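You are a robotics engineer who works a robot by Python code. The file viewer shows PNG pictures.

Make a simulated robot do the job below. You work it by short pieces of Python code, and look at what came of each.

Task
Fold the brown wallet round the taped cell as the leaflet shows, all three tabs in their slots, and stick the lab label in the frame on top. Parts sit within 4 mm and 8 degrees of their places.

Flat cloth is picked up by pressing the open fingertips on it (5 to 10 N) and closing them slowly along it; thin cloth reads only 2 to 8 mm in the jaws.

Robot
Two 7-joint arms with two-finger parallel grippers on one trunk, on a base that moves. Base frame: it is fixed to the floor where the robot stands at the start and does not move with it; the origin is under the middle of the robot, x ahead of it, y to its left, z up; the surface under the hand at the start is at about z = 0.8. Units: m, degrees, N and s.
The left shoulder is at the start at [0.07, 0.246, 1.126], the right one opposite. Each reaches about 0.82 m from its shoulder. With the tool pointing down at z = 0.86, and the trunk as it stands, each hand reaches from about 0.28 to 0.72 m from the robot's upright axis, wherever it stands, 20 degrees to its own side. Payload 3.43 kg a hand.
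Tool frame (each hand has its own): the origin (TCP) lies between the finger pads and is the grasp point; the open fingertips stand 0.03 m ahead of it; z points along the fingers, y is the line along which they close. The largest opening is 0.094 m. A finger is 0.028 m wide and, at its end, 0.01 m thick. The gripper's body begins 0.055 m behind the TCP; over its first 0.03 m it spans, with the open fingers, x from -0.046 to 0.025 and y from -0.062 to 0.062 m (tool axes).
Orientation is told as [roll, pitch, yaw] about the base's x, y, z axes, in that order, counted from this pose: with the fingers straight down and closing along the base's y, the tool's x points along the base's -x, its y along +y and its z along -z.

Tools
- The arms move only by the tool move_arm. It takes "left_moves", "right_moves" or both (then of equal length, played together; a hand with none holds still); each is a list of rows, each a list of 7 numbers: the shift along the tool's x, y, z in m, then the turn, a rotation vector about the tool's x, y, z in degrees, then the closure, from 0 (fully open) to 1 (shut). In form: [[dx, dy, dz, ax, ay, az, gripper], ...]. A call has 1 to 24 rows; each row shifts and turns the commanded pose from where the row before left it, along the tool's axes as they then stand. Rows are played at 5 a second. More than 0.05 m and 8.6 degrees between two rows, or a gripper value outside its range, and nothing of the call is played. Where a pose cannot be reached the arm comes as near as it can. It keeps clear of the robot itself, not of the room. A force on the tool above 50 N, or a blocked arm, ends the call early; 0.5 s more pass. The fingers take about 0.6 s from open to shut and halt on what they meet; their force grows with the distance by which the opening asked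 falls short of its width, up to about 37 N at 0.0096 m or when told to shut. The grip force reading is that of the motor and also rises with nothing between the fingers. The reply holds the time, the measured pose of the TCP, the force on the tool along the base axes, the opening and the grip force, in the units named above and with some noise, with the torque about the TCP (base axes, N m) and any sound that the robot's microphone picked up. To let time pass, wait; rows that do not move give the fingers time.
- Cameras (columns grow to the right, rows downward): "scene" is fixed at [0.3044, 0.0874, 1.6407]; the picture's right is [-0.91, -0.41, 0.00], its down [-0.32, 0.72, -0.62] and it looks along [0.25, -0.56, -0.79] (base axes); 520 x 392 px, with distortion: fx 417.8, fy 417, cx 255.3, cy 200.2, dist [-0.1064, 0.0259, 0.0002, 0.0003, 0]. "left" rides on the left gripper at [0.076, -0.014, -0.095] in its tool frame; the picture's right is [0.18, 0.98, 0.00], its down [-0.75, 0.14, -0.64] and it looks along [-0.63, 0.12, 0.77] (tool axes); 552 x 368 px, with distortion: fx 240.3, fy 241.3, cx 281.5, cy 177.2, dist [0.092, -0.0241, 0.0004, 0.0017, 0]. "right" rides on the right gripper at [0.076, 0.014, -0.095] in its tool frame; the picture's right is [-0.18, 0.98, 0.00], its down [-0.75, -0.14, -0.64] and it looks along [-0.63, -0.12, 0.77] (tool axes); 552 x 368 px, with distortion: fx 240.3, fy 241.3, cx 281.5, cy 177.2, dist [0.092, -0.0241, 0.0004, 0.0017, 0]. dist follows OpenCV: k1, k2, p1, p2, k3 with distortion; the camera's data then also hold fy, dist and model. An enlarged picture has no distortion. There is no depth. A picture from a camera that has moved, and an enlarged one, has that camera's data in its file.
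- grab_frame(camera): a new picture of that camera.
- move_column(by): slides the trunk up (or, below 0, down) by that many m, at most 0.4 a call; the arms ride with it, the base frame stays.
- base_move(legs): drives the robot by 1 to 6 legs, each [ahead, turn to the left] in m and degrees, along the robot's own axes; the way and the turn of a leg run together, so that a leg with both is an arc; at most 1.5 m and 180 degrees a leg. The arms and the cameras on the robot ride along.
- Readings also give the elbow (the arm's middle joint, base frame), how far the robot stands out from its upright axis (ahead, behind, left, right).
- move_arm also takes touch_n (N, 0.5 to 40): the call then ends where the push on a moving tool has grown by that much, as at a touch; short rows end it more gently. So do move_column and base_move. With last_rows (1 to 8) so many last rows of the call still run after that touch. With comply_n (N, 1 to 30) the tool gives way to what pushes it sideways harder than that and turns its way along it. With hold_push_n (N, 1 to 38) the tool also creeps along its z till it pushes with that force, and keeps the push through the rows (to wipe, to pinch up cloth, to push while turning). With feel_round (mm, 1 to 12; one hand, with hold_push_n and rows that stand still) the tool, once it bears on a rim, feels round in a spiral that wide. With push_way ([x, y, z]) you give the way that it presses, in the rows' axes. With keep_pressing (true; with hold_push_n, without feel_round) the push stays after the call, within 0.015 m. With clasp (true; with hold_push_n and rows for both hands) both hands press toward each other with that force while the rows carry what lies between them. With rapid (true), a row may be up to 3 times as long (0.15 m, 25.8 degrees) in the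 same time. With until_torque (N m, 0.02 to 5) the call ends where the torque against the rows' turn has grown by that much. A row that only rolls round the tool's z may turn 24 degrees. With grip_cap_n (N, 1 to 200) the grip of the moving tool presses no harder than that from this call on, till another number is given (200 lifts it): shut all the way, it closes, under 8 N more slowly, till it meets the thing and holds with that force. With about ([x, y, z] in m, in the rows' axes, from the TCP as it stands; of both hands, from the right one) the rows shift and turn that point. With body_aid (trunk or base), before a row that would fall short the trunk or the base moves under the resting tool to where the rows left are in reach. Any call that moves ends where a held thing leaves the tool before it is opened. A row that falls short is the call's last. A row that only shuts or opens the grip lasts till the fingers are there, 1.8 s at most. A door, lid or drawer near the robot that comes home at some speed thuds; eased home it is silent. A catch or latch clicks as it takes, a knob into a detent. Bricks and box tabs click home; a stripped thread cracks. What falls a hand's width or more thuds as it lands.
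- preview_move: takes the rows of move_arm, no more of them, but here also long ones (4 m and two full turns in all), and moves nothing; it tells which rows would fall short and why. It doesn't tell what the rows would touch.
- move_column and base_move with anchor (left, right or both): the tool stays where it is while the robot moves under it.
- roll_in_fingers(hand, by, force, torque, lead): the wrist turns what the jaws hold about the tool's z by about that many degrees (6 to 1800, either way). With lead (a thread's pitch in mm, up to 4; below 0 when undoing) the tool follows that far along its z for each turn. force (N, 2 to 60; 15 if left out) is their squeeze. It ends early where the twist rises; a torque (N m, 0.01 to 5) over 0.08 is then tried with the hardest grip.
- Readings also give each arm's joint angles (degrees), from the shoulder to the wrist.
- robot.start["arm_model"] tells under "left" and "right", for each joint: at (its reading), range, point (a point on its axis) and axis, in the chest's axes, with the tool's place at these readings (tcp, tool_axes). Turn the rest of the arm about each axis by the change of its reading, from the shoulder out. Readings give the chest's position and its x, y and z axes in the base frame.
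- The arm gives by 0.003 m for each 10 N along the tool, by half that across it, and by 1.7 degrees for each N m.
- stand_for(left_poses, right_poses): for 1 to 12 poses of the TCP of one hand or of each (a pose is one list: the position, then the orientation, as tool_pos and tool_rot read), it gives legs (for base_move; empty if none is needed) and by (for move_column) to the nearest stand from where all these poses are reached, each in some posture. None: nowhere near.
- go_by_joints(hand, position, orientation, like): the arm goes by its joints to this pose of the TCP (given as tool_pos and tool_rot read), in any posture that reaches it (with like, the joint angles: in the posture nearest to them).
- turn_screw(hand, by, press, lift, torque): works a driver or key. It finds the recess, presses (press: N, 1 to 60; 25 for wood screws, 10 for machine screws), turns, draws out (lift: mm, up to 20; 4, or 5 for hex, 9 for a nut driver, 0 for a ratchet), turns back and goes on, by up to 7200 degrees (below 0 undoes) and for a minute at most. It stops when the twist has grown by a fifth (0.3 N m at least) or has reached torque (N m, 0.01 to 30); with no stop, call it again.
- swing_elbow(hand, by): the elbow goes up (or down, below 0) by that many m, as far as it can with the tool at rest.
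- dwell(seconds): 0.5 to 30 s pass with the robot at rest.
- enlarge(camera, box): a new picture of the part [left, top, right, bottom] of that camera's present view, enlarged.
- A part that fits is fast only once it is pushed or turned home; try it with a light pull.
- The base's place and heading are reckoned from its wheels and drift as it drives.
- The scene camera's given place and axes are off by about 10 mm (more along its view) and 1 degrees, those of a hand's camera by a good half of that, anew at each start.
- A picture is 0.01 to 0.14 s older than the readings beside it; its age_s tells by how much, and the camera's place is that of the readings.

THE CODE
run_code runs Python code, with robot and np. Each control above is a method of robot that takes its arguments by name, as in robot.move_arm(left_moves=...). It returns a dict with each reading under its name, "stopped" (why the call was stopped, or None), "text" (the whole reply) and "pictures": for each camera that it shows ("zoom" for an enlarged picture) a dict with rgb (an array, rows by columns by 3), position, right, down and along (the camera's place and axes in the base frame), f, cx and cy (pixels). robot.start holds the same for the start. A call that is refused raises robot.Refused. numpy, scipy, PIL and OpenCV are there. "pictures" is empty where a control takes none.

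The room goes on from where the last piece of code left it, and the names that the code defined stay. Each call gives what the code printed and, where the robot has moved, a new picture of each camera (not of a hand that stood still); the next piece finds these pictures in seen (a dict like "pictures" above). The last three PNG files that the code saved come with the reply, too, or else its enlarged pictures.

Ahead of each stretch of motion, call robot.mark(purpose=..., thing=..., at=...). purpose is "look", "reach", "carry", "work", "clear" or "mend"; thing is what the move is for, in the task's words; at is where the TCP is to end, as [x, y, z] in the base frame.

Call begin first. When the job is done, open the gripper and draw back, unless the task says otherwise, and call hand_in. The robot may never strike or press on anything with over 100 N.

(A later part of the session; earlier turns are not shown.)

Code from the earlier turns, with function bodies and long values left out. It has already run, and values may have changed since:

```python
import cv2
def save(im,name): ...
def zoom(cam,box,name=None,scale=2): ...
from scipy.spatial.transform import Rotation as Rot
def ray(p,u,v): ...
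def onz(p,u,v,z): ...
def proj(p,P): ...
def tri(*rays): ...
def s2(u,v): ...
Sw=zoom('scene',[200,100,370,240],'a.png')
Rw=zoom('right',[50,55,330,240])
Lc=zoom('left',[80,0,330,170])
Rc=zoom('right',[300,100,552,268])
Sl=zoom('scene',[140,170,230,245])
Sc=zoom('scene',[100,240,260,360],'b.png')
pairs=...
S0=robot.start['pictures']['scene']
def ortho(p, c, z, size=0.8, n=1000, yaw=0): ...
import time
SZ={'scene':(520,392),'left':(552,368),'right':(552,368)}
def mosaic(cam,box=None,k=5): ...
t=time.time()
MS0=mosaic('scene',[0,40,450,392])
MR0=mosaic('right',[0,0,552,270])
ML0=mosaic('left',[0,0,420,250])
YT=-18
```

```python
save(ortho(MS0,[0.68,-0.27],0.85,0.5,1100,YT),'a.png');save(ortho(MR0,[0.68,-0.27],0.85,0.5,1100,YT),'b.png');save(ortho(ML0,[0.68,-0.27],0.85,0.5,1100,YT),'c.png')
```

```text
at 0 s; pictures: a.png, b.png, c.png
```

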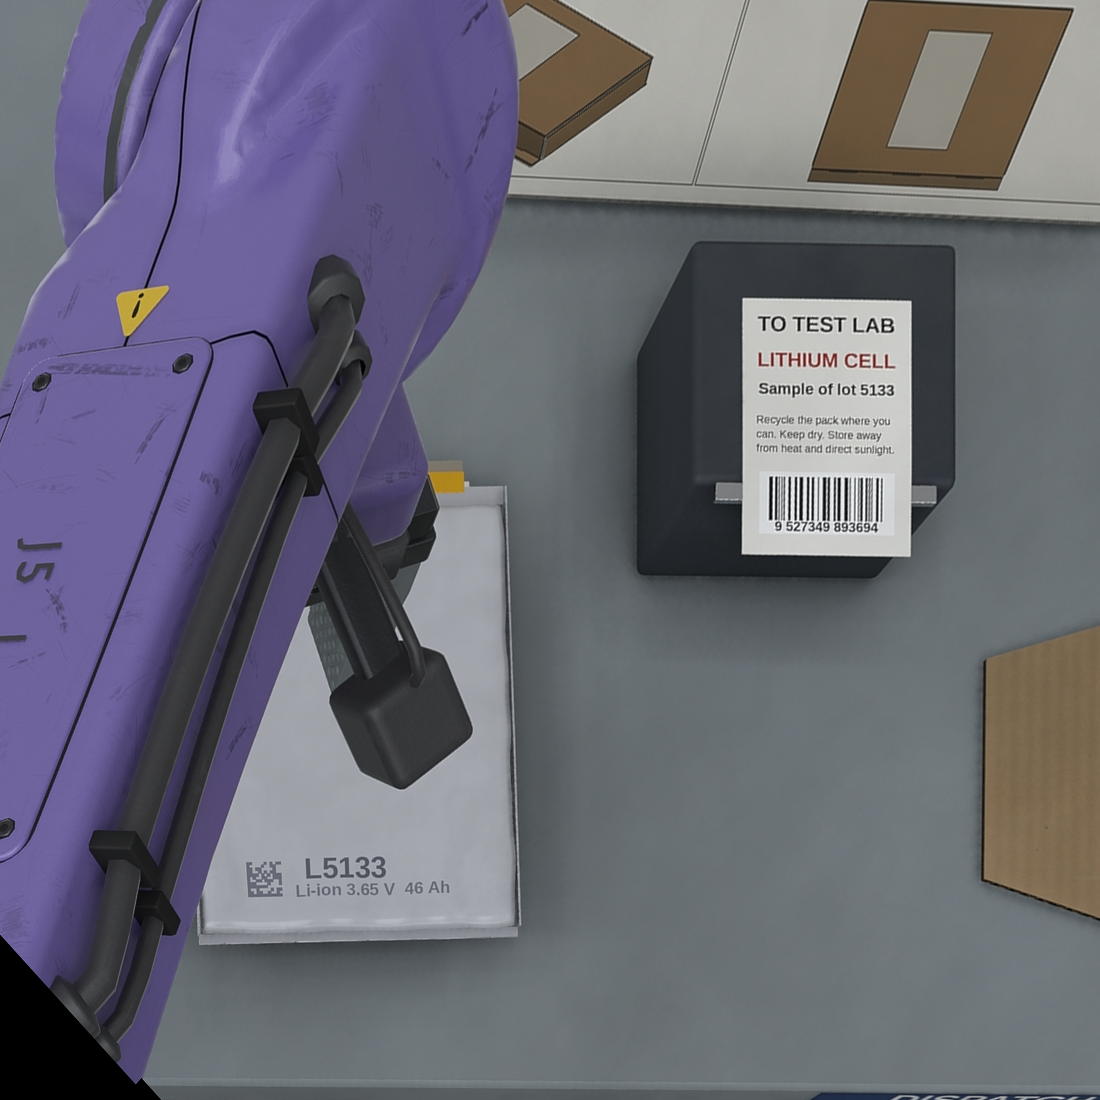

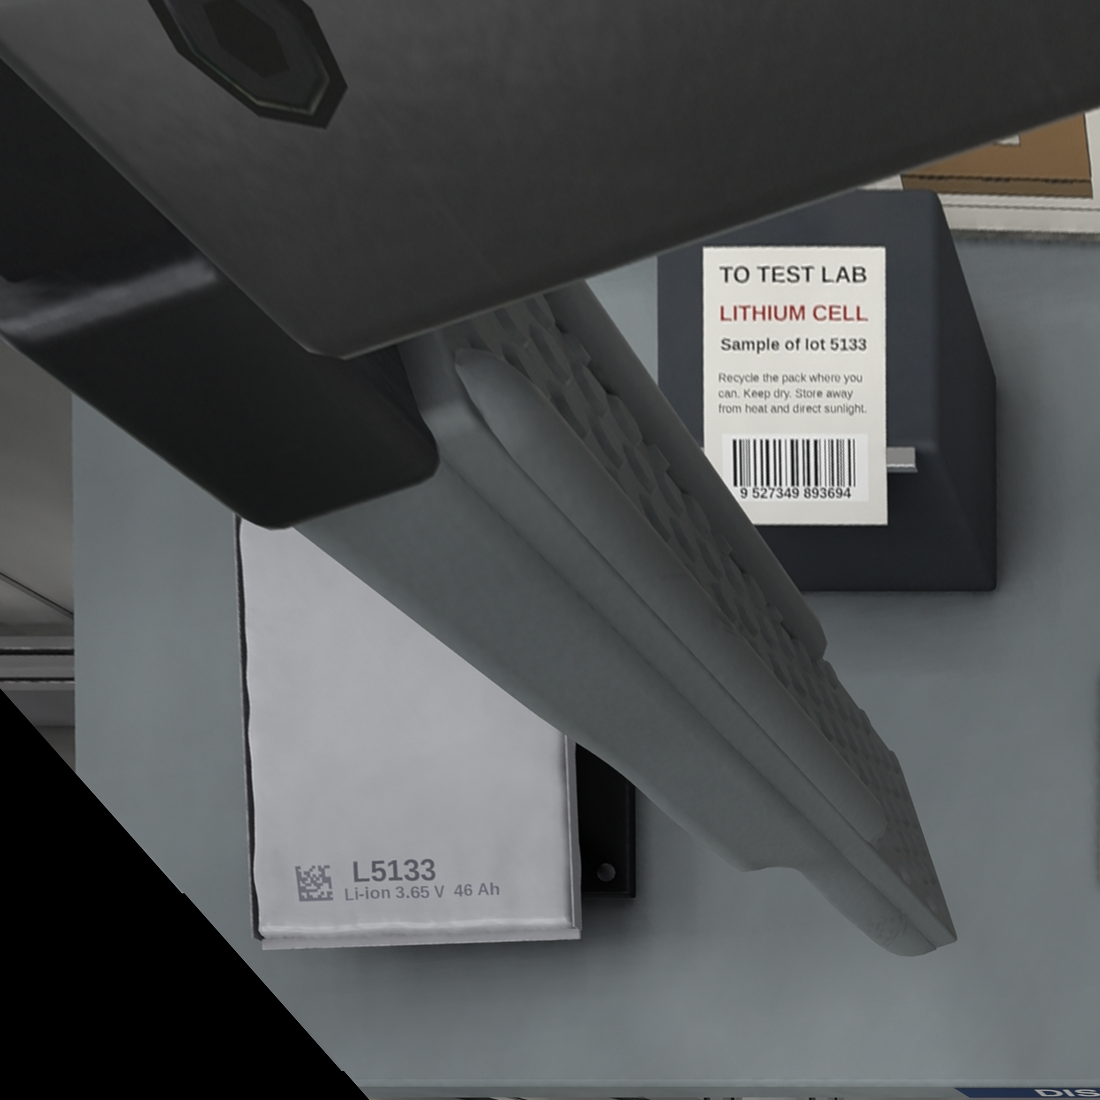

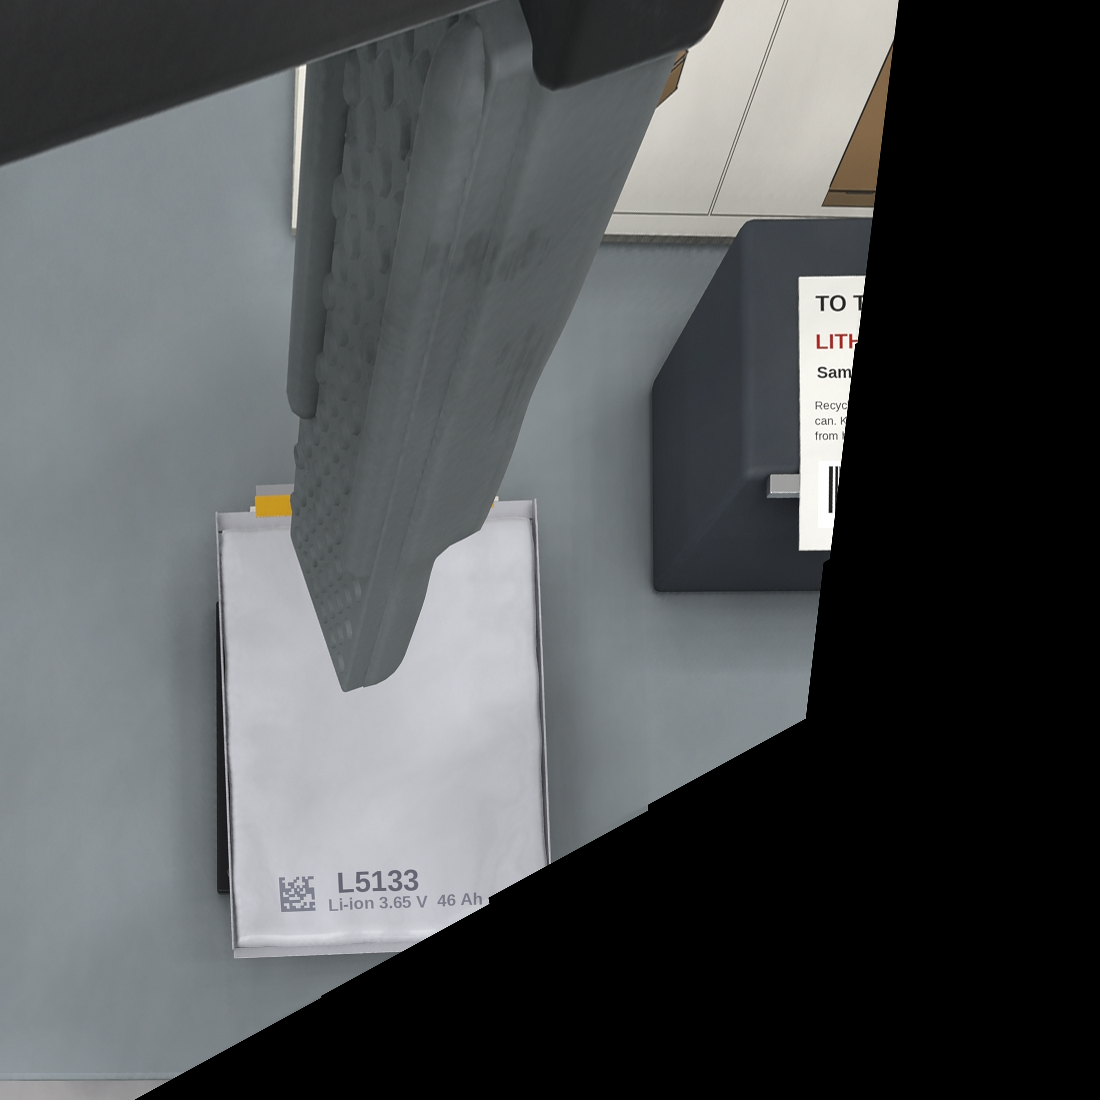

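```python
from scipy.optimize import least_squares
RB=np.diag([-1.,1,-1])
def rpy2R(r): return Rot.from_euler('xyz',r,degrees=True).as_matrix()@RB
def R2rpy(R): return Rot.from_matrix(R@RB).as_euler('xyz',degrees=True)
def o2p(c,z,size,n,yaw):
    a=np.radians(yaw); ex=np.array([np.cos(a),np.sin(a),0]); ey=np.array([-np.sin(a),np.cos(a),0])
    return lambda u,v: np.array([c[0],c[1],z])-(v-n/2)*size/n*ex-(u-n/2)*size/n*ey
def adj(p,x):
    B=np.stack([p['right'],p['down'],p['along']],1); B2=B@Rot.from_rotvec(x[3:6]).as_matrix()
    q=dict(p); q.update(position=p['position']+B@x[:3],right=B2[:,0],down=B2[:,1],along=B2[:,2]); return q
fa=o2p([0.555,-0.70],0.785,0.5,1100,YT); fb=o2p([0.555,-0.72],0.785,0.5,1100,YT); fc=o2p([0.68,-0.27],0.85,0.5,1100,YT)
obs=[]
def add(n,p,P): obs.append((n,p,proj(p,P)))
for n,a,b in [('w_lidL',(303,96),(284,52)),('w_flL1',(78,614),(45,603)),('w_flL2',(76,852),(42,855)),('w_bL',(295,947),(274,952)),('w_flR1',(1035,637),(1066,615)),('w_cL',(298,563),(277,547)),('w_cR',(819,578),(835,555)),('w_txt',(658,758),(660,749)),('w_s2',(592,920),(590,919)),('w_s1',(419,916),(406,917))]:
    add(n,MS0,fa(*a)); add(n,MR0,fb(*b))
for n,a,b,c in [('l_tl',(742,298),(703,247),(799,277)),('l_tr',(912,300),(886,247),None),('l_br',(910,556),(887,524),None),('l_bl',(742,554),None,(799,550)),('c_qr',(247,897),(298,902),(281,912)),('c_qr2',(281,861),(331,865),(314,876)),('c_L',(307,879),(354,882),(339,892)),('c_h',(449,893),(499,895),None),('e_bl',(199,944),(263,949),(234,958)),('e_br',(518,937),(580,939),None),('e_tr',(505,486),None,(535,499)),('x_leaf',(695,184),None,(710,215)),('x_leaf2',(807,181),None,(822,206)),('x_leaf3',(999,190),(1092,197),None)]:
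    for p,q in ((MS0,a),(MR0,b),(ML0,c)):
        if q: add(n,p,fc(*q))
st=robot.start
TR=(np.array(st['right_tool_pos']),rpy2R(st['right_tool_rot'])); TL=(np.array(st['left_tool_pos']),rpy2R(st['left_tool_rot']))
known=[(MR0,proj(MR0,fb(594,686)),TR,[.014,-.047,.03]),(MR0,proj(MR0,fb(525,482)),TR,[-.014,-.047,.03]),(MR0,proj(MR0,fc(958,940)),TR,[.014,.047,.03]),(MR0,proj(MR0,fc(895,751)),TR,[-.014,.047,.03]),
(ML0,proj(ML0,fc(343,693)),TL,[.014,-.047,.03]),(ML0,proj(ML0,fc(290,534)),TL,[-.014,-.047,.03]),(MS0,proj(MS0,fa(747,933)),TR,[0,.054,.029])]
for p,uv,T,q in known: print(uv-proj(p,T[0]+T[1]@q))
names=sorted({o[0] for o in obs}); ci={'scene':0,'right':1,'left':2}
P0=np.array([tri(*[ray(p,*uv) for m,p,uv in obs if m==n])[0] for n in names])
def res(x):
    C=x[:18].reshape(3,6); P=x[18:].reshape(-1,3); r=[]
    for n,p,uv in obs: r+=list((proj(adj(p,C[ci[p['cam']]]),P[names.index(n)])-uv)/1.5)
    for p,uv,T,q in known: r+=list((proj(adj(p,C[ci[p['cam']]]),T[0]+T[1]@q)-uv)/(10 if p['cam']!='scene' else 5))
    for g in 'wlce':
        z=np.array([P[i,2] for i,n in enumerate(names) if n[0]==g]); r+=list((z-z.mean())/0.001)
    for i,s in enumerate([1,.55,.55]): r+=list(C[i,:3]/(0.008*s))+list(C[i,3:]/np.radians(0.8*s))
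    return np.array(r)
s=least_squares(res,np.r_[np.zeros(18),P0.ravel()],x_scale=0.01); print(s.cost)
C=s.x[:18].reshape(3,6); print(C[:,:3],np.degrees(C[:,3:]))
sd=np.sqrt(np.diag(np.linalg.inv(s.jac.T@s.jac)))[18:].reshape(-1,3)
RT=Rot.from_euler('z',YT,degrees=True).as_matrix()
PTS=dict(zip(names,s.x[18:].reshape(-1,3)))
for n,e in zip(names,sd): print(n,PTS[n],RT.T@PTS[n],e)
CAL={k:C[i].copy() for k,i in ci.items()}
```

```text
[-21.679   37.3261]
[-19.9599  26.807 ]
[-17.5276  36.4052]
[-13.7153  40.3893]
[-54.1118 -36.7278]
[-45.806  -29.1816]
[-39.1095  23.1592]
8.057150215853225
[[ 0.0065  0.0045 -0.0117]
 [ 0.0014 -0.0036  0.0005]
 [ 0.0045  0.003   0.0029]] [[ 0.7257  0.2494 -0.4732]
 [ 0.2284  0.2502  0.1178]
 [-0.0459 -0.0326  0.1796]]
c_L [ 0.567  -0.1272  0.8402] [0.5786 0.0542 0.8402] [0.0017 0.0015 0.0028]
c_h [ 0.5407 -0.189   0.8396] [ 0.5726 -0.0127  0.8396] [0.0016 0.0014 0.0027]
c_qr [ 0.5669 -0.0986  0.8395] [0.5697 0.0814 0.8395] [0.0018 0.0015 0.0029]
c_qr2 [ 0.5782 -0.1187  0.8395] [0.5866 0.0658 0.8395] [0.0018 0.0015 0.0029]
e_bl [ 0.5544 -0.0714  0.8348] [0.5493 0.1034 0.8348] [0.0018 0.0016 0.003 ]
e_br [ 0.5127 -0.2154  0.8349] [ 0.5542 -0.0464  0.8349] [0.0015 0.0013 0.0027]
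e_tr [ 0.7163 -0.2745  0.8349] [ 0.7661 -0.0397  0.8349] [0.0025 0.002  0.003 ]
l_bl [ 0.635  -0.3477  0.8757] [ 0.7114 -0.1345  0.8757] [0.0017 0.0017 0.0026]
l_br [ 0.611  -0.42    0.8756] [ 0.7109 -0.2106  0.8756] [0.0017 0.0015 0.0024]
l_tl [ 0.7434 -0.3827  0.8763] [ 0.8253 -0.1342  0.8763] [0.0021 0.0018 0.0025]
l_tr [ 0.72   -0.4555  0.8761] [ 0.8255 -0.2108  0.8761] [0.0022 0.0018 0.0025]
w_bL [ 0.4085 -0.5369  0.8034] [ 0.5544 -0.3844  0.8034] [0.0014 0.0016 0.0025]
w_cL [ 0.574  -0.5918  0.8034] [ 0.7287 -0.3854  0.8034] [0.002  0.0021 0.0026]
w_cR [ 0.4962 -0.8189  0.8032] [ 0.7249 -0.6255  0.8032] [0.0023 0.0036 0.0027]
w_flL1 [ 0.5821 -0.489   0.8033] [ 0.7047 -0.2852  0.8033] [0.0018 0.0017 0.0025]
w_flL2 [ 0.4794 -0.4545  0.8035] [ 0.5964 -0.2841  0.8035] [0.0015 0.0015 0.0025]
w_flR1 [ 0.4408 -0.9053  0.8034] [ 0.699  -0.7247  0.8034] [0.0024 0.0044 0.0027]
w_lidL [ 0.7753 -0.6597  0.8031] [ 0.9412 -0.3879  0.8031] [0.003  0.0028 0.0027]
w_s1 [ 0.4051 -0.5957  0.8034] [ 0.5694 -0.4413  0.8034] [0.0015 0.0019 0.0026]
w_s2 [ 0.3797 -0.6708  0.8034] [ 0.5684 -0.5206  0.8034] [0.0016 0.0024 0.0027]
w_txt [ 0.4402 -0.722   0.8034] [ 0.6418 -0.5506  0.8034] [0.0019 0.0028 0.0027]
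x_leaf [ 0.8408 -0.4185  0.8107] [ 0.929  -0.1381  0.8107] [0.0045 0.0038 0.0056]
x_leaf2 [ 0.8224 -0.4673  0.8164] [ 0.9265 -0.1903  0.8164] [0.0043 0.004  0.0055]
x_leaf3 [ 0.7909 -0.5547  0.8169] [ 0.9236 -0.2831  0.8169] [0.0028 0.0025 0.0031]
at 0 s; pictures: none, as the robot has not moved
```

```python
def cal(p,cam=None): return adj(p,CAL[cam or p['cam']])
def plane_view(p,o,ex,ey,w,h,res):
    gx=(np.arange(int(w/res))*res-w/2); gy=(np.arange(int(h/res))*res-h/2)
    P=o+gx[None,:,None]*ex+gy[:,None,None]*ey
    uv=proj(p,P).astype(np.float32); return cv2.remap(p['rgb'],uv[...,0],uv[...,1],cv2.INTER_CUBIC)
im=plane_view(cal(MR0),TR[0]+TR[1]@[.014,0,-.02],TR[1][:,1],TR[1][:,2],0.2,0.12,0.0002)
for i in range(0,1000,50): cv2.line(im,(i,0),(i,600),(255,255,0),1); cv2.putText(im,str(i//5-100),(i+2,12),0,0.4,(255,0,0))
for j in range(0,600,50): cv2.line(im,(0,j),(1000,j),(255,255,0),1); cv2.putText(im,str(j//5-80),(2,j+12),0,0.4,(255,0,0))
save(im,'a.png')
def avgzoom(cam,box,n=4):
    ps=[robot.enlarge(camera=cam,box=box)['pictures']['zoom'] for i in range(n)]
    p=dict(ps[0]); p['rgb']=np.mean([q['rgb'] for q in ps],0).astype(np.uint8); p['cam']=cam
    for a in ('position','right','down','along'): p[a]=np.mean([q[a] for q in ps],0)
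    return p
Z3=avgzoom('scene',[95,95,140,129]); Z4=avgzoom('scene',[130,77,175,111])
save(cv2.resize(Z3['rgb'],None,fx=2.4,fy=2.4,interpolation=cv2.INTER_CUBIC),'b.png');save(cv2.resize(Z4['rgb'],None,fx=2.4,fy=2.4,interpolation=cv2.INTER_CUBIC),'c.png')
```

```text
at 0 s; pictures: a.png, b.png, c.png
```

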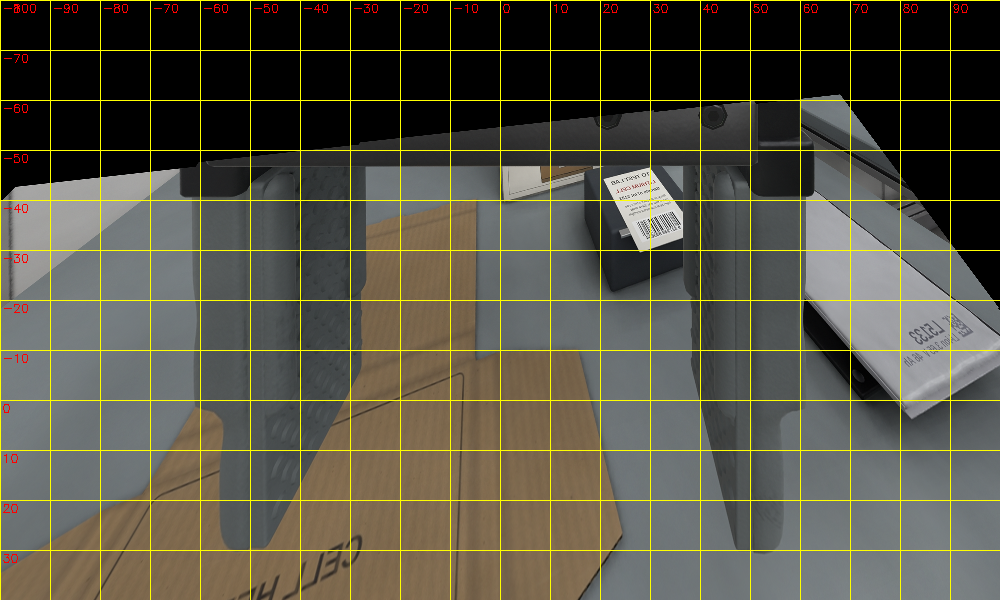

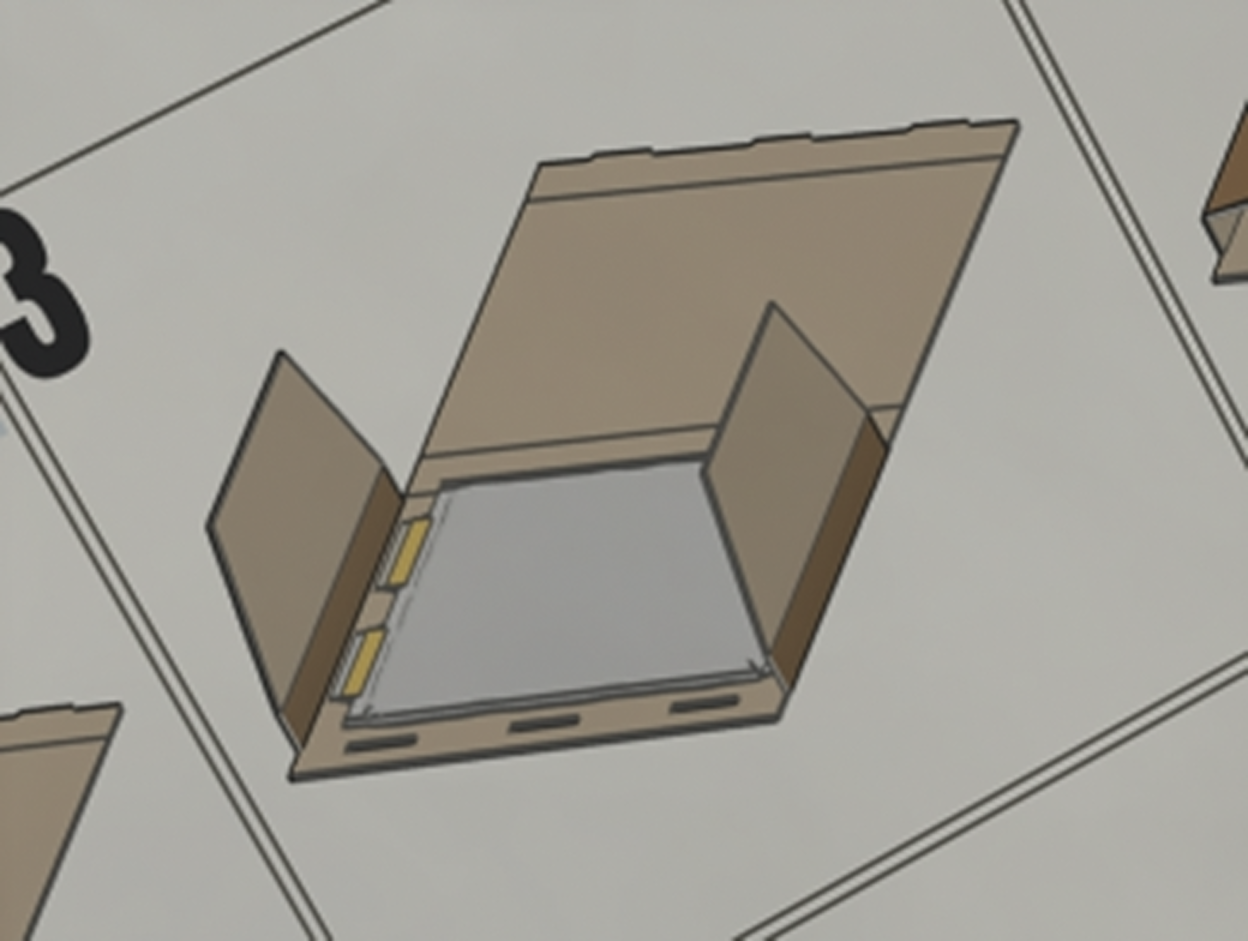

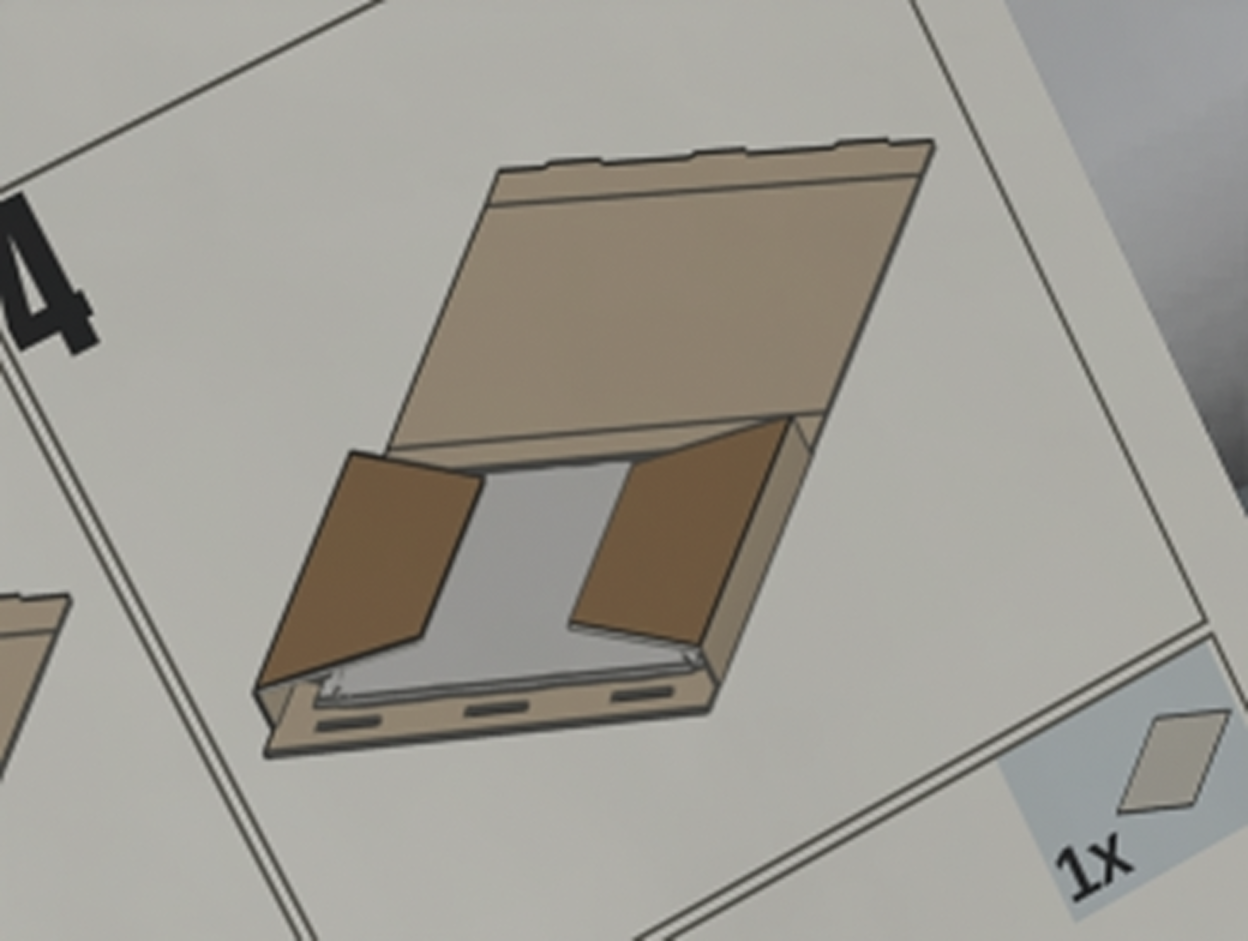

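```python
from scipy.interpolate import PchipInterpolator
from scipy.spatial.transform import RotationSpline, Slerp
def W(p): return RT@np.array(p,float)      # bench frame (u ahead, v left) -> base
def T_(p): return RT.T@np.array(p,float)
def Rax(ax,deg): return Rot.from_rotvec(np.array(ax,float)/np.linalg.norm(ax)*np.radians(deg)).as_matrix()
def Rside(yaw,tilt,up=1):
    "fingers point along bench yaw, tilted down by tilt, closing in the vertical plane; up=+1: tool y up"
    R=np.stack([[0,up,0],[0,0,up],[1,0,0]],1).astype(float)
    return RT@Rax([0,0,1],yaw)@Rax([0,1,0],tilt)@R
CMD={'right':[TR[0].copy(),rpy2R([0,0,0]),0.0],'left':[TL[0].copy(),rpy2R([0,0,0]),0.0]}
LAST=robot.start
def gw(w): return float(np.clip(1-w/0.094,0,1))
def path(hand,wps,step=0.04,ang=7.5,n=None,ease=True,start=None):
    pts=[start or CMD[hand]]+[list(w) for w in wps]
    for i in range(1,len(pts)):
        for j in range(3):
            if pts[i][j] is None: pts[i][j]=pts[i-1][j]
    d=[max(np.linalg.norm(b[0]-a[0])/step,np.degrees(Rot.from_matrix(a[1].T@b[1]).magnitude())/ang,abs(b[2]-a[2])/0.3,1e-3) for a,b in zip(pts,pts[1:])]
    s=np.r_[0,np.cumsum(d)]
    fp=PchipInterpolator(s,[T_(p[0]) for p in pts]); fg=PchipInterpolator(s,[p[2] for p in pts]); fr=Slerp(s,Rot.from_matrix([p[1] for p in pts]))
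    N=n or max(1,int(np.ceil(s[-1]+(1.5 if ease else 0))))
    while True:
        w=np.ones(N)
        if ease and N>=4: w[0]=w[-1]=0.4; w[1]=w[-2]=0.85
        t=np.clip(np.cumsum(w)/w.sum()*s[-1],0,s[-1])
        out=[[W(fp(x)),fr(x).as_matrix(),float(np.clip(fg(x),0,1))] for x in t]
        r=np.array(rows(pts[0],out))
        if n or (np.linalg.norm(r[:,:3],axis=1).max()<0.0495 and np.linalg.norm(r[:,3:6],axis=1).max()<8.5): return out
        N+=1
def rows(c,poses):
    out=[]
    for p in poses:
        out.append([float(x) for x in np.r_[c[1].T@(p[0]-c[0]),np.degrees(Rot.from_matrix(c[1].T@p[1]).as_rotvec()),p[2]]]); c=p
    return out
def meas(h,r=None):
    r=r or LAST; return np.array(r[h+'_tool_pos']),rpy2R(r[h+'_tool_rot'])
def report(r,hands=('left','right')):
    print('t',r.get('clock'),'stopped:',r['stopped'],[l for l in r['text'].split('\n') if not l.startswith(('left_','right_','clock','chest','stands','trunk','robot x'))])
    for h in hands:
        p,R=meas(h,r); print(' ',h,'uvz',T_(p),'err mm',(T_(p-CMD[h][0])*1000).round(1),'deg',T_(np.degrees(Rot.from_matrix(R@CMD[h][1].T).as_rotvec())).round(1),'F',T_(r[h+'_contact_force']).round(1),'M',T_(r[h+'_torque']).round(2),'w',r[h+'_gripper_width'],r[h+'_grasp_force'],'q',r[h+'_joint angles'],'elb',T_(r[h+'_elbow']).round(2))
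def play(left=None,right=None,quiet=False,**kw):
    global LAST
    P={h:list(p) for h,p in (('left',left),('right',right)) if p}
    n=max(len(p) for p in P.values())
    for h in P: P[h]+= [P[h][-1]]*(n-len(P[h]))
    k=int(np.ceil(n/np.ceil(n/24)))
    for i in range(0,n,k):
        r=robot.move_arm(**{h+'_moves':rows(CMD[h],P[h][i:i+k]) for h in P},**kw); LAST=r
        for h in P:
            CMD[h]=list(P[h][i:i+k][-1])
            if r['stopped'] or 'hold_push_n' in kw or 'comply_n' in kw: CMD[h][0],CMD[h][1]=meas(h)
        if not quiet or r['stopped']: report(r,P.keys())
        if r['stopped']: break
    return r
def prev(left=None,right=None):
    a={}
    for h,p in (('left',left),('right',right)):
        if p:
            idx=np.unique(np.linspace(0,len(p)-1,min(24,len(p))).round().astype(int)); a[h+'_moves']=rows(CMD[h],[p[i] for i in idx])
    print(robot.preview_move(**a)['text'])
AM=robot.start['arm_model']
def fk(h,q):
    m=AM[h]; R=np.eye(3); t=np.zeros(3); pts=[];ax=[]
    for i in range(7):
        a=np.array(m['axis'][i]); p=np.array(m['point'][i]); pts.append(R@p+t); ax.append(R@a)
        Ri=Rax(a,q[i]-m['at'][i]); t=t+R@(p-Ri@p); R=R@Ri
    return R@np.array(m['tcp'])+t,R@np.array(m['tool_axes']).T,np.array(pts),np.array(ax)
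def ik(h,p,R,q,chest):
    cp,cR=chest; p=cR.T@(p-cp); R=cR.T@R; q=np.array(q,float); rg=np.array(AM[h]['range']); mid=rg.mean(1); hw=(rg[:,1]-rg[:,0])/2
    for it in range(25):
        t,Rt,pts,ax=fk(h,q); e=np.r_[p-t,0.3*Rot.from_matrix(R@Rt.T).as_rotvec()]
        J=np.r_[np.cross(ax,t-pts).T,0.3*ax.T]; Ji=J.T@np.linalg.inv(J@J.T+1e-4*np.eye(6))
        dq=Ji@e+((np.eye(7)-Ji@J)@(-0.15*((q-mid)/hw)**5) if it<8 else 0)
        q=np.clip(q+np.degrees(dq*min(1,0.2/max(1e-9,np.abs(dq).max()))),rg[:,0],rg[:,1])
        if it>=8 and np.linalg.norm(e)<2e-4: break
    return q,np.linalg.norm(e),pts@cR.T+cp
def simik(h,poses,q=None,chest=None,every=4):
    q=LAST[h+'_joint angles'] if q is None else q; chest=chest or (np.array(LAST['chest position']),np.array(LAST['chest axes']).T)
    for i,p in enumerate(poses):
        q,e,pts=ik(h,p[0],p[1],q,chest)
        if i%every==every-1 or i==len(poses)-1: print(i,q.round(0),round(e,3),'elb',T_(pts[3]).round(2),'wr',T_(pts[5]).round(2))
    return q
cy=1.85
for up in (1,-1):
    Rg=Rside(cy,8,up); pre=W([0.485,0.026,0.868])
    pa=path('right',[(W([0.455,-0.06,0.93]),Rside(cy,14,up),gw(0.07)),(pre,Rg,gw(0.066))]); print(up,len(pa)); prev(right=pa); q=simik('right',pa)
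    pb=path('right',[(W([0.575,0.029,0.855]),Rg,1),(W([0.575,0.029,0.93]),Rg,1),(np.array([0.43,-0.144,0.96]),Rside(108,12,up),1),(np.array([0.43,-0.144,0.86]),Rside(108,16,up),1)],start=pa[-1]); simik('right',pb,q)
```

```text
1 21
right hand would fall short: row 8, 9, 10, 11, 12, 13, 14, 15, 16, 17, 19, 20, 21 (row 8: the arm would meet the robot's body; short by 0.015 m and 5.0 degrees; another posture of the arm reaches the last pose; with body_aid the robot looks for a place from which the rows are in reach)
3 [156. -19. -67. 120.  75. -91. -37.] 0.0 elb [ 0.24 -0.11  1.38] wr [ 0.42 -0.37  1.3 ]
7 [166. -23. -57. 140.  92. -76. -35.] 0.003 elb [ 0.19 -0.1   1.39] wr [ 0.36 -0.34  1.22]
11 [170. -23. -29. 144. 142. -63. -49.] 0.132 elb [ 0.18 -0.09  1.39] wr [ 0.39 -0.23  1.17]
15 [ 159.  123.  -20.  144.  164.  -90. -172.] 0.114 elb [ 0.18 -0.45  0.96] wr [ 0.31 -0.14  0.96]
19 [ 170.  147.  -47.  126.  145.  -87. -172.] 0.089 elb [ 0.16 -0.35  0.87] wr [ 0.27 -0.03  0.87]
20 [ 170.  147.  -48.  123.  142.  -85. -172.] 0.111 elb [ 0.16 -0.35  0.87] wr [ 0.27 -0.04  0.85]
3 [ 170.  147.  -42.  118.  152.  -81. -172.] 0.194 elb [ 0.17 -0.35  0.87] wr [ 0.31 -0.05  0.83]
7 [ 170.  140.  -39.  132.  164.  -69. -172.] 0.192 elb [ 0.18 -0.38  0.89] wr [ 0.3  -0.07  0.9 ]
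11 [ 170.  107.  -38.  140.  164.  -30. -172.] 0.199 elb [ 0.23 -0.47  1.02] wr [ 0.31 -0.16  0.92]
15 [ 170.  129.   -5.  128.   92.   45. -155.] 0.021 elb [ 0.21 -0.43  0.94] wr [ 0.44 -0.18  0.98]
19 [ 170.  142.   -4.  117.   85.   91. -172.] 0.149 elb [ 0.19 -0.39  0.9 ] wr [ 0.46 -0.2   0.92]
22 [ 170.  141.  -11.  108.   83.   87. -172.] 0.18 elb [ 0.19 -0.38  0.89] wr [ 0.46 -0.19  0.86]
-1 18
right hand would fall short: row 3, 4, 5, 6, 7, 8, 9, 10, 11, 12, 13, 14, 15, 16, 17, 18 (row 3: the arm would meet the robot's body; short by 0.01 m and 4.0 degrees; another posture of the arm reaches the last pose; with body_aid the robot looks for a place from which the rows are in reach)
3 [170. -23. -45. 132.  46. -56. -61.] 0.046 elb [ 0.18 -0.1   1.39] wr [ 0.42 -0.29  1.25]
7 [170. -20. -10. 144.  49.  -1. -92.] 0.097 elb [ 0.19 -0.1   1.39] wr [ 0.39 -0.16  1.13]
11 [ 164.    4.   17.  144.   23.   76. -115.] 0.14 elb [ 0.25 -0.19  1.4 ] wr [ 0.35 -0.07  1.1 ]
15 [ 124.  -14.   25.  133.    4.  116. -132.] 0.0 elb [ 0.35 -0.06  1.26] wr [ 0.28 -0.02  0.93]
17 [ 115.  -16.   25.  121.    2.  119. -138.] 0.0 elb [ 0.36 -0.04  1.22] wr [0.3  0.02 0.89]
3 [ 117.   -8.   20.  112.    1.  103. -138.] 0.0 elb [ 0.38 -0.08  1.23] wr [0.39 0.02 0.91]
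7 [ 132.   -1.   14.  127.  -20.   92. -128.] 0.0 elb [ 0.36 -0.13  1.3 ] wr [ 0.39 -0.05  0.97]
11 [ 137.   10.    2.  133.  -63.   85. -120.] 0.0 elb [ 0.36 -0.19  1.31] wr [ 0.4  -0.13  0.99]
15 [ 140.   20.   -5.  128. -106.   78. -105.] 0.0 elb [ 0.36 -0.25  1.31] wr [ 0.44 -0.18  1.  ]
19 [ 135.   18.   -5.  114. -139.   90.  -95.] 0.0 elb [ 0.37 -0.23  1.3 ] wr [ 0.51 -0.18  1.  ]
22 [ 119.   15.   -3.  106. -135.   88. -102.] 0.0 elb [ 0.41 -0.21  1.23] wr [ 0.51 -0.18  0.91]
at 0 s; pictures: scene
```

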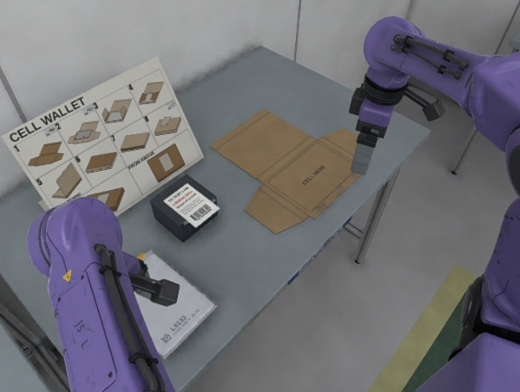

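```python
def sols(h,p,R,chest=None,n=40):
    chest=chest or (np.array(LAST['chest position']),np.array(LAST['chest axes']).T)
    rg=np.array(AM[h]['range']); rs=np.random.RandomState(0); out=[]
    for i in range(n):
        q=rg[:,0]+rs.rand(7)*(rg[:,1]-rg[:,0])
        for k in range(2): q,e,pts=ik(h,p,R,q,chest)
        if e<1e-3 and all(np.abs(q-o[0]).max()>20 for o in out): out.append((q,pts))
    for q,pts in sorted(out,key=lambda o:o[1][3][2]): print('  ',q.round(0),'elb',pts[3].round(2))
for up in (1,-1):
    print('up',up,'grasp'); sols('right',W([0.575,0.029,0.855]),Rside(cy,8,up))
    print('place'); sols('right',np.array([0.43,-0.144,0.86]),Rside(108,16,up))
def mix(R1,R2,t): return Slerp([0,1],Rot.from_matrix([R1,R2]))(t).as_matrix()
for up in (1,-1):
    Rg=Rside(cy,8,up); pre=W([0.495,0.026,0.868]); R0_=CMD['right'][1]
    pa=path('right',[(W([0.53,-0.28,0.98]),mix(R0_,Rg,0.3),gw(0.09)),(W([0.50,-0.12,0.89]),mix(R0_,Rg,0.7),gw(0.07)),(pre,Rg,gw(0.066))]); print(up,len(pa)); prev(right=pa); q=simik('right',pa)
```

```text
up 1 grasp
   [  26.   33.  118.  108.  164.  -92. -155.] elb [ 0.2  -0.38  0.9 ]
   [ 38.  37. 105. 108. -68. 100. -26.] elb [ 0.23 -0.4   0.93]
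   [ 75.  34.  64. 108. -52. 116. -10.] elb [ 0.31 -0.38  1.05]
   [ 95.  20.  41. 108. -34. 118.   8.] elb [ 0.35 -0.33  1.13]
   [ 107.    2.   26.  108. -120. -111.  -77.] elb [ 0.36 -0.24  1.18]
   [107.   2.  26. 108. -12. 111.  31.] elb [ 0.36 -0.24  1.18]
place
   [ 34.  66. 120. 106. -19. -59.   8.] elb [ 0.16 -0.5   1.02]
   [ 79.  67.  67. 106. 159.  52. 139.] elb [ 0.2  -0.5   1.09]
   [ 84.  66.  61. 106.  11. -52. -16.] elb [ 0.21 -0.5   1.1 ]
   [ 112.  -14.  -23.  106. -128.  125.   56.] elb [ 0.34 -0.19  1.2 ]
   [118.  27.   4. 106.  81. -76. -51.] elb [ 0.31 -0.37  1.22]
   [ 117.    2.  -12.  106.  114. -103.  -48.] elb [ 0.34 -0.26  1.23]
up -1 grasp
   [ 11.  23. 135. 108. -75.  79. 145.] elb [ 0.14 -0.34  0.86]
   [ 20.  30. 124. 108. 158. -87.  19.] elb [ 0.18 -0.37  0.88]
   [ 68.  36.  72. 108. -56. 114. 166.] elb [ 0.3  -0.39  1.02]
   [  69.   36.   71.  108. -160. -114.   61.] elb [ 0.3  -0.39  1.02]
   [  90.   24.   47.  108. -139. -118.   83.] elb [ 0.34 -0.35  1.11]
   [ 102.   10.   32.  108.  -22.  115. -160.] elb [ 0.36 -0.28  1.16]
   [ 114.  -17.   15.  108.    8.   99. -129.] elb [ 0.33 -0.16  1.21]
place
   [ 32.  65. 122. 106. 128.  59. -22.] elb [ 0.16 -0.5   1.01]
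   [  33.   66.  121.  106.  -19.  -59. -171.] elb [ 0.16 -0.5   1.01]
   [ 52.  68.  99. 106. 142.  55. -29.] elb [ 0.18 -0.5   1.05]
   [ 73.  68.  75. 106. 155.  53. -38.] elb [ 0.2  -0.5   1.08]
   [ 75.  68.  72. 106.   4. -52. 169.] elb [ 0.2  -0.5   1.08]
   [100.  60.  40. 106.  27. -53. 152.] elb [ 0.23 -0.49  1.13]
   [115.  43.  17. 106.  57. -62. 135.] elb [ 0.28 -0.44  1.19]
   [ 118.   30.    6.  106. -144.   72.  -91.] elb [ 0.31 -0.39  1.22]
   [ 115.   -4.  -16.  106. -129.  110. -116.] elb [ 0.34 -0.23  1.22]
   [119.  15.  -4. 106.  97. -88. 129.] elb [ 0.33 -0.32  1.23]
1 19
right hand would fall short: row 12, 13, 14, 15, 16, 17, 18, 19 (row 12: joint 4, 5 at its end (1 is at the shoulder); short by 0.018 m and 5.0 degrees; another posture of the arm reaches the last pose; with body_aid the robot looks for a place from which the rows are in reach)
3 [152.  -9. -53. 117.  73. -71. -43.] 0.0 elb [ 0.28 -0.14  1.37] wr [ 0.48 -0.36  1.21]
7 [153.  -1. -38. 133. 109. -52. -66.] 0.0 elb [ 0.29 -0.18  1.37] wr [ 0.43 -0.31  1.1 ]
11 [ 148.   29.  -14.  144.  164.  -62. -116.] 0.058 elb [ 0.34 -0.3   1.32] wr [ 0.36 -0.21  1.  ]
15 [   9.   53.  127.  135.  164.  -87. -171.] 0.036 elb [ 0.26 -0.4   0.94] wr [ 0.32 -0.07  0.93]
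18 [  15.   32.  118.  120.  159. -101. -157.] 0.0 elb [ 0.26 -0.31  0.88] wr [0.31 0.02 0.89]
-1 17
every row is in reach
3 [157. -17. -43. 124.  51. -44. -64.] 0.0 elb [ 0.25 -0.11  1.38] wr [ 0.47 -0.29  1.2 ]
7 [160.  -1. -12. 140.  37.  22. -89.] 0.0 elb [ 0.26 -0.17  1.39] wr [ 0.41 -0.18  1.09]
11 [ 136.   -2.   14.  139.   20.   80. -104.] 0.0 elb [ 0.35 -0.13  1.31] wr [ 0.34 -0.08  0.98]
15 [ 117.  -15.   23.  122.    5.  114. -133.] 0.0 elb [ 0.36 -0.05  1.23] wr [0.31 0.01 0.9 ]
16 [ 115.  -16.   24.  120.    2.  117. -137.] 0.0 elb [ 0.36 -0.05  1.22] wr [0.31 0.02 0.89]
at 0 s; pictures: scene
```

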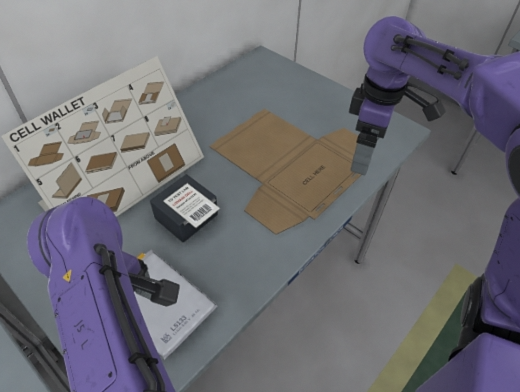

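```python
up=-1
Rg=Rside(cy,8,up); pre=W([0.495,0.026,0.868])
pa=path('right',[(W([0.53,-0.28,0.98]),mix(R0_,Rg,0.3),gw(0.09)),(W([0.50,-0.12,0.89]),mix(R0_,Rg,0.7),gw(0.07)),(pre,Rg,gw(0.066))])
pb=path('right',[(W([0.575,0.029,0.855]),Rg,1),(W([0.575,0.029,0.93]),Rg,1),(np.array([0.53,-0.13,0.96]),Rside(55,10,up),1),(np.array([0.43,-0.144,0.96]),Rside(108,12,up),1),(np.array([0.43,-0.144,0.86]),Rside(108,16,up),1),(np.array([0.43,-0.20,0.86]),Rside(108,35,up),1),(np.array([0.43,-0.235,0.835]),Rside(108,85,up),1),(np.array([0.43,-0.12,0.92]),Rside(108,80,up),1)],start=pa[-1]); simik('right',pa+pb,every=5)
prev(right=pa+pb)
print(robot.preview_move(right_moves=rows(CMD['right'],pa)).keys())
```

```text
4 [158. -15. -36. 128.  51. -30. -70.] 0.0 elb [ 0.25 -0.12  1.38] wr [ 0.46 -0.26  1.17]
9 [149.   1.   2. 143.  26.  54. -93.] 0.0 elb [ 0.31 -0.16  1.36] wr [ 0.37 -0.13  1.03]
14 [ 120.  -12.   22.  126.    9.  108. -126.] 0.0 elb [ 0.36 -0.06  1.24] wr [ 0.31 -0.01  0.92]
19 [ 111.   -9.   19.  108.   -1.  105. -137.] 0.0 elb [ 0.39 -0.08  1.2 ] wr [0.39 0.02 0.88]
24 [ 132.   -2.   16.  125.  -15.   90. -129.] 0.0 elb [ 0.36 -0.13  1.3 ] wr [ 0.39 -0.03  0.98]
29 [ 136.   13.    6.  126.  -63.   75. -114.] 0.0 elb [ 0.37 -0.2   1.31] wr [ 0.44 -0.11  0.99]
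34 [ 139.   24.   -2.  122. -118.   74.  -96.] 0.0 elb [ 0.37 -0.27  1.3 ] wr [ 0.47 -0.18  1.  ]
39 [ 119.   17.   -3.  106. -136.   87. -102.] 0.0 elb [ 0.41 -0.21  1.24] wr [ 0.51 -0.18  0.92]
44 [ 131.   -1.  -17.  113. -130.   70.  -90.] 0.0 elb [ 0.37 -0.14  1.29] wr [ 0.51 -0.19  1.  ]
49 [ 137.  -16.  -10.  118. -135.   37.  -57.] 0.0 elb [ 0.32 -0.08  1.31] wr [ 0.49 -0.11  1.02]
54 [ 156.  -20.    7.  118. -150.   45.  -30.] 0.0 elb [ 0.24 -0.07  1.36] wr [ 0.46 -0.01  1.11]
every row is in reach
dict_keys(['stopped', 'text', 'every row is in reach', 'pictures'])
at 0 s; pictures: scene
```

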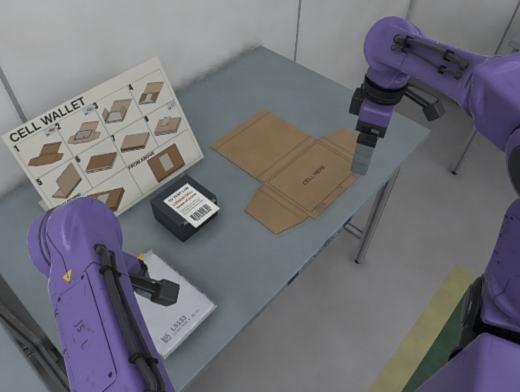

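```python
def boxpts(x,y,z,d=0.006):
    g=[np.linspace(a,b,max(2,int(abs(b-a)/d)+2)) for a,b in (x,y,z)]
    return np.stack(np.meshgrid(*g),-1).reshape(-1,3)
def hand_parts(h,g):
    w=(1-g)*0.047; s=1 if h=='right' else -1; P={}
    for k,n in ((1,'f+'),(-1,'f-')):
        P[n]=np.r_[boxpts((-.014,.014),(k*w,k*(w+.01)),(.002,.03),.003),boxpts((-.014,.014),(k*w,k*(w+.015)),(-.055,.002),.004)]
    P['body']=np.r_[boxpts((-.025,.025),(-.047,.047),(-.075,-.055)),boxpts((-.046,.03),(-.047,.047),(-.12,-.075),.01),boxpts((-.045,.045),(-.045,.045),(-.25,-.12),.015)]
    P['cam']=boxpts((.058,.11),(s*.014-.022,s*.014+.022),(-.135,-.08),.01)
    return P
def clear(h,poses,boxes):
    out={}
    for i,p in enumerate(poses):
        for n,P in hand_parts(h,p[2]).items():
            Q=(P@p[1].T+p[0])@RT
            for bn,(lo,hi) in boxes.items():
                e=np.maximum(np.array(lo)-Q,Q-np.array(hi)); d=np.where(e.max(1)>0,np.linalg.norm(np.maximum(e,0),axis=1),e.max(1)).min()
                if bn not in out or d<out[bn][0]: out[bn]=(round(float(d),4),n,i)
    print(out)
OB={'table':([0.498,-0.87,0.76],[1.15,0.23,0.8005]),'cell':([0.549,-0.047,0.828],[0.78,0.11,0.841]),'disp':([0.73,-0.235,0.8],[0.85,-0.11,0.877]),'label':([0.71,-0.211,0.874],[0.826,-0.134,0.877])}
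clear('right',pa,OB)
robot.mark(purpose='reach',thing='taped cell',at=list(W([0.575,0.029,0.855])))
r=play(right=pa)
```

```text
{'table': (0.0201, 'f+', 15), 'cell': (0.0284, 'f+', 16), 'disp': (0.1713, 'f-', 7), 'label': (0.1543, 'f-', 8)}
t 4.7 stopped: None ["right joints allow a turn about the tool's z of: [360.0, -20.0]"]
  right uvz [0.4957 0.0261 0.867 ] err mm [ 0.7  0.1 -1. ] deg [-0.2 -0.1 -0.2] F [-0.8 -0.1  0.6] M [0.   0.02 0.  ] w 0.0649 0.0 q [114.5, -15.1, 24.0, 119.3, 1.0, 118.0, -138.8] elb [ 0.36 -0.05  1.22]
at 5 s; pictures: scene, right
```

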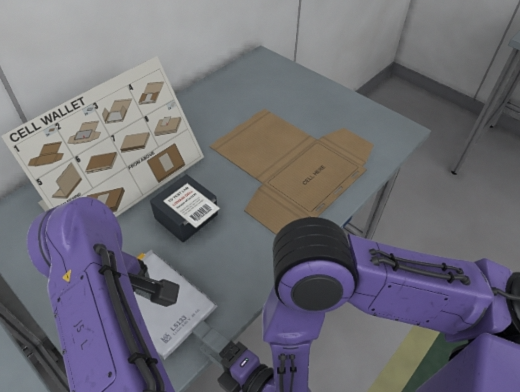

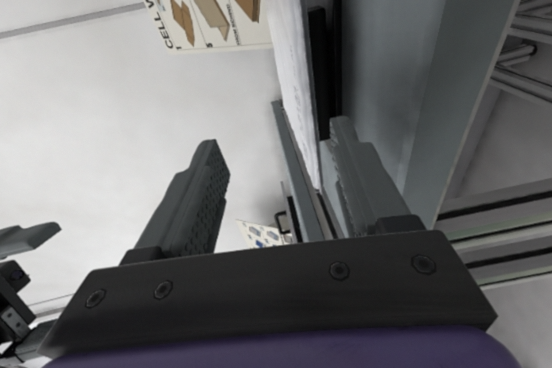

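```python
MR1=mosaic('right',[240,0,460,240],k=3)
def front(p,u,vc,zc,w,h,res,name,grid=0.01):
    im=plane_view(p,W([u,vc,zc]),W([0,-1,0]),np.array([0,0,-1.]),w,h,res).copy()
    for v in np.arange(np.ceil((vc-w/2)/grid/2)*grid*2,vc+w/2,grid*2):
        x=int(round((vc+w/2-v)/res)); cv2.line(im,(x,0),(x,12),(255,0,0)); cv2.putText(im,'%d'%round(v*1000),(x-10,24),0,0.4,(255,0,0))
    for z in np.arange(np.ceil((zc-h/2)/grid)*grid,zc+h/2,grid):
        y=int(round((zc+h/2-z)/res))
        for x in range(0,im.shape[1],40): cv2.line(im,(x,y),(x+6,y),(255,0,0))
        cv2.putText(im,'%d'%round(z*1000),(8,y+4),0,0.4,(255,0,0))
    save(im,name)
front(cal(MR1),0.552,0.02,0.83,0.22,0.1,0.0002,'a.png')
MS1=mosaic('scene',[120,240,290,392]); save(ortho(cal(MS1),W([0.58,0.03,0])[:2],0.835,0.4,1000,YT),'b.png')
print(T_(cal(MR1)['position']))
```

```text
[ 0.4046 -0.0544  0.863 ]
at 5 s; pictures: a.png, b.png
```

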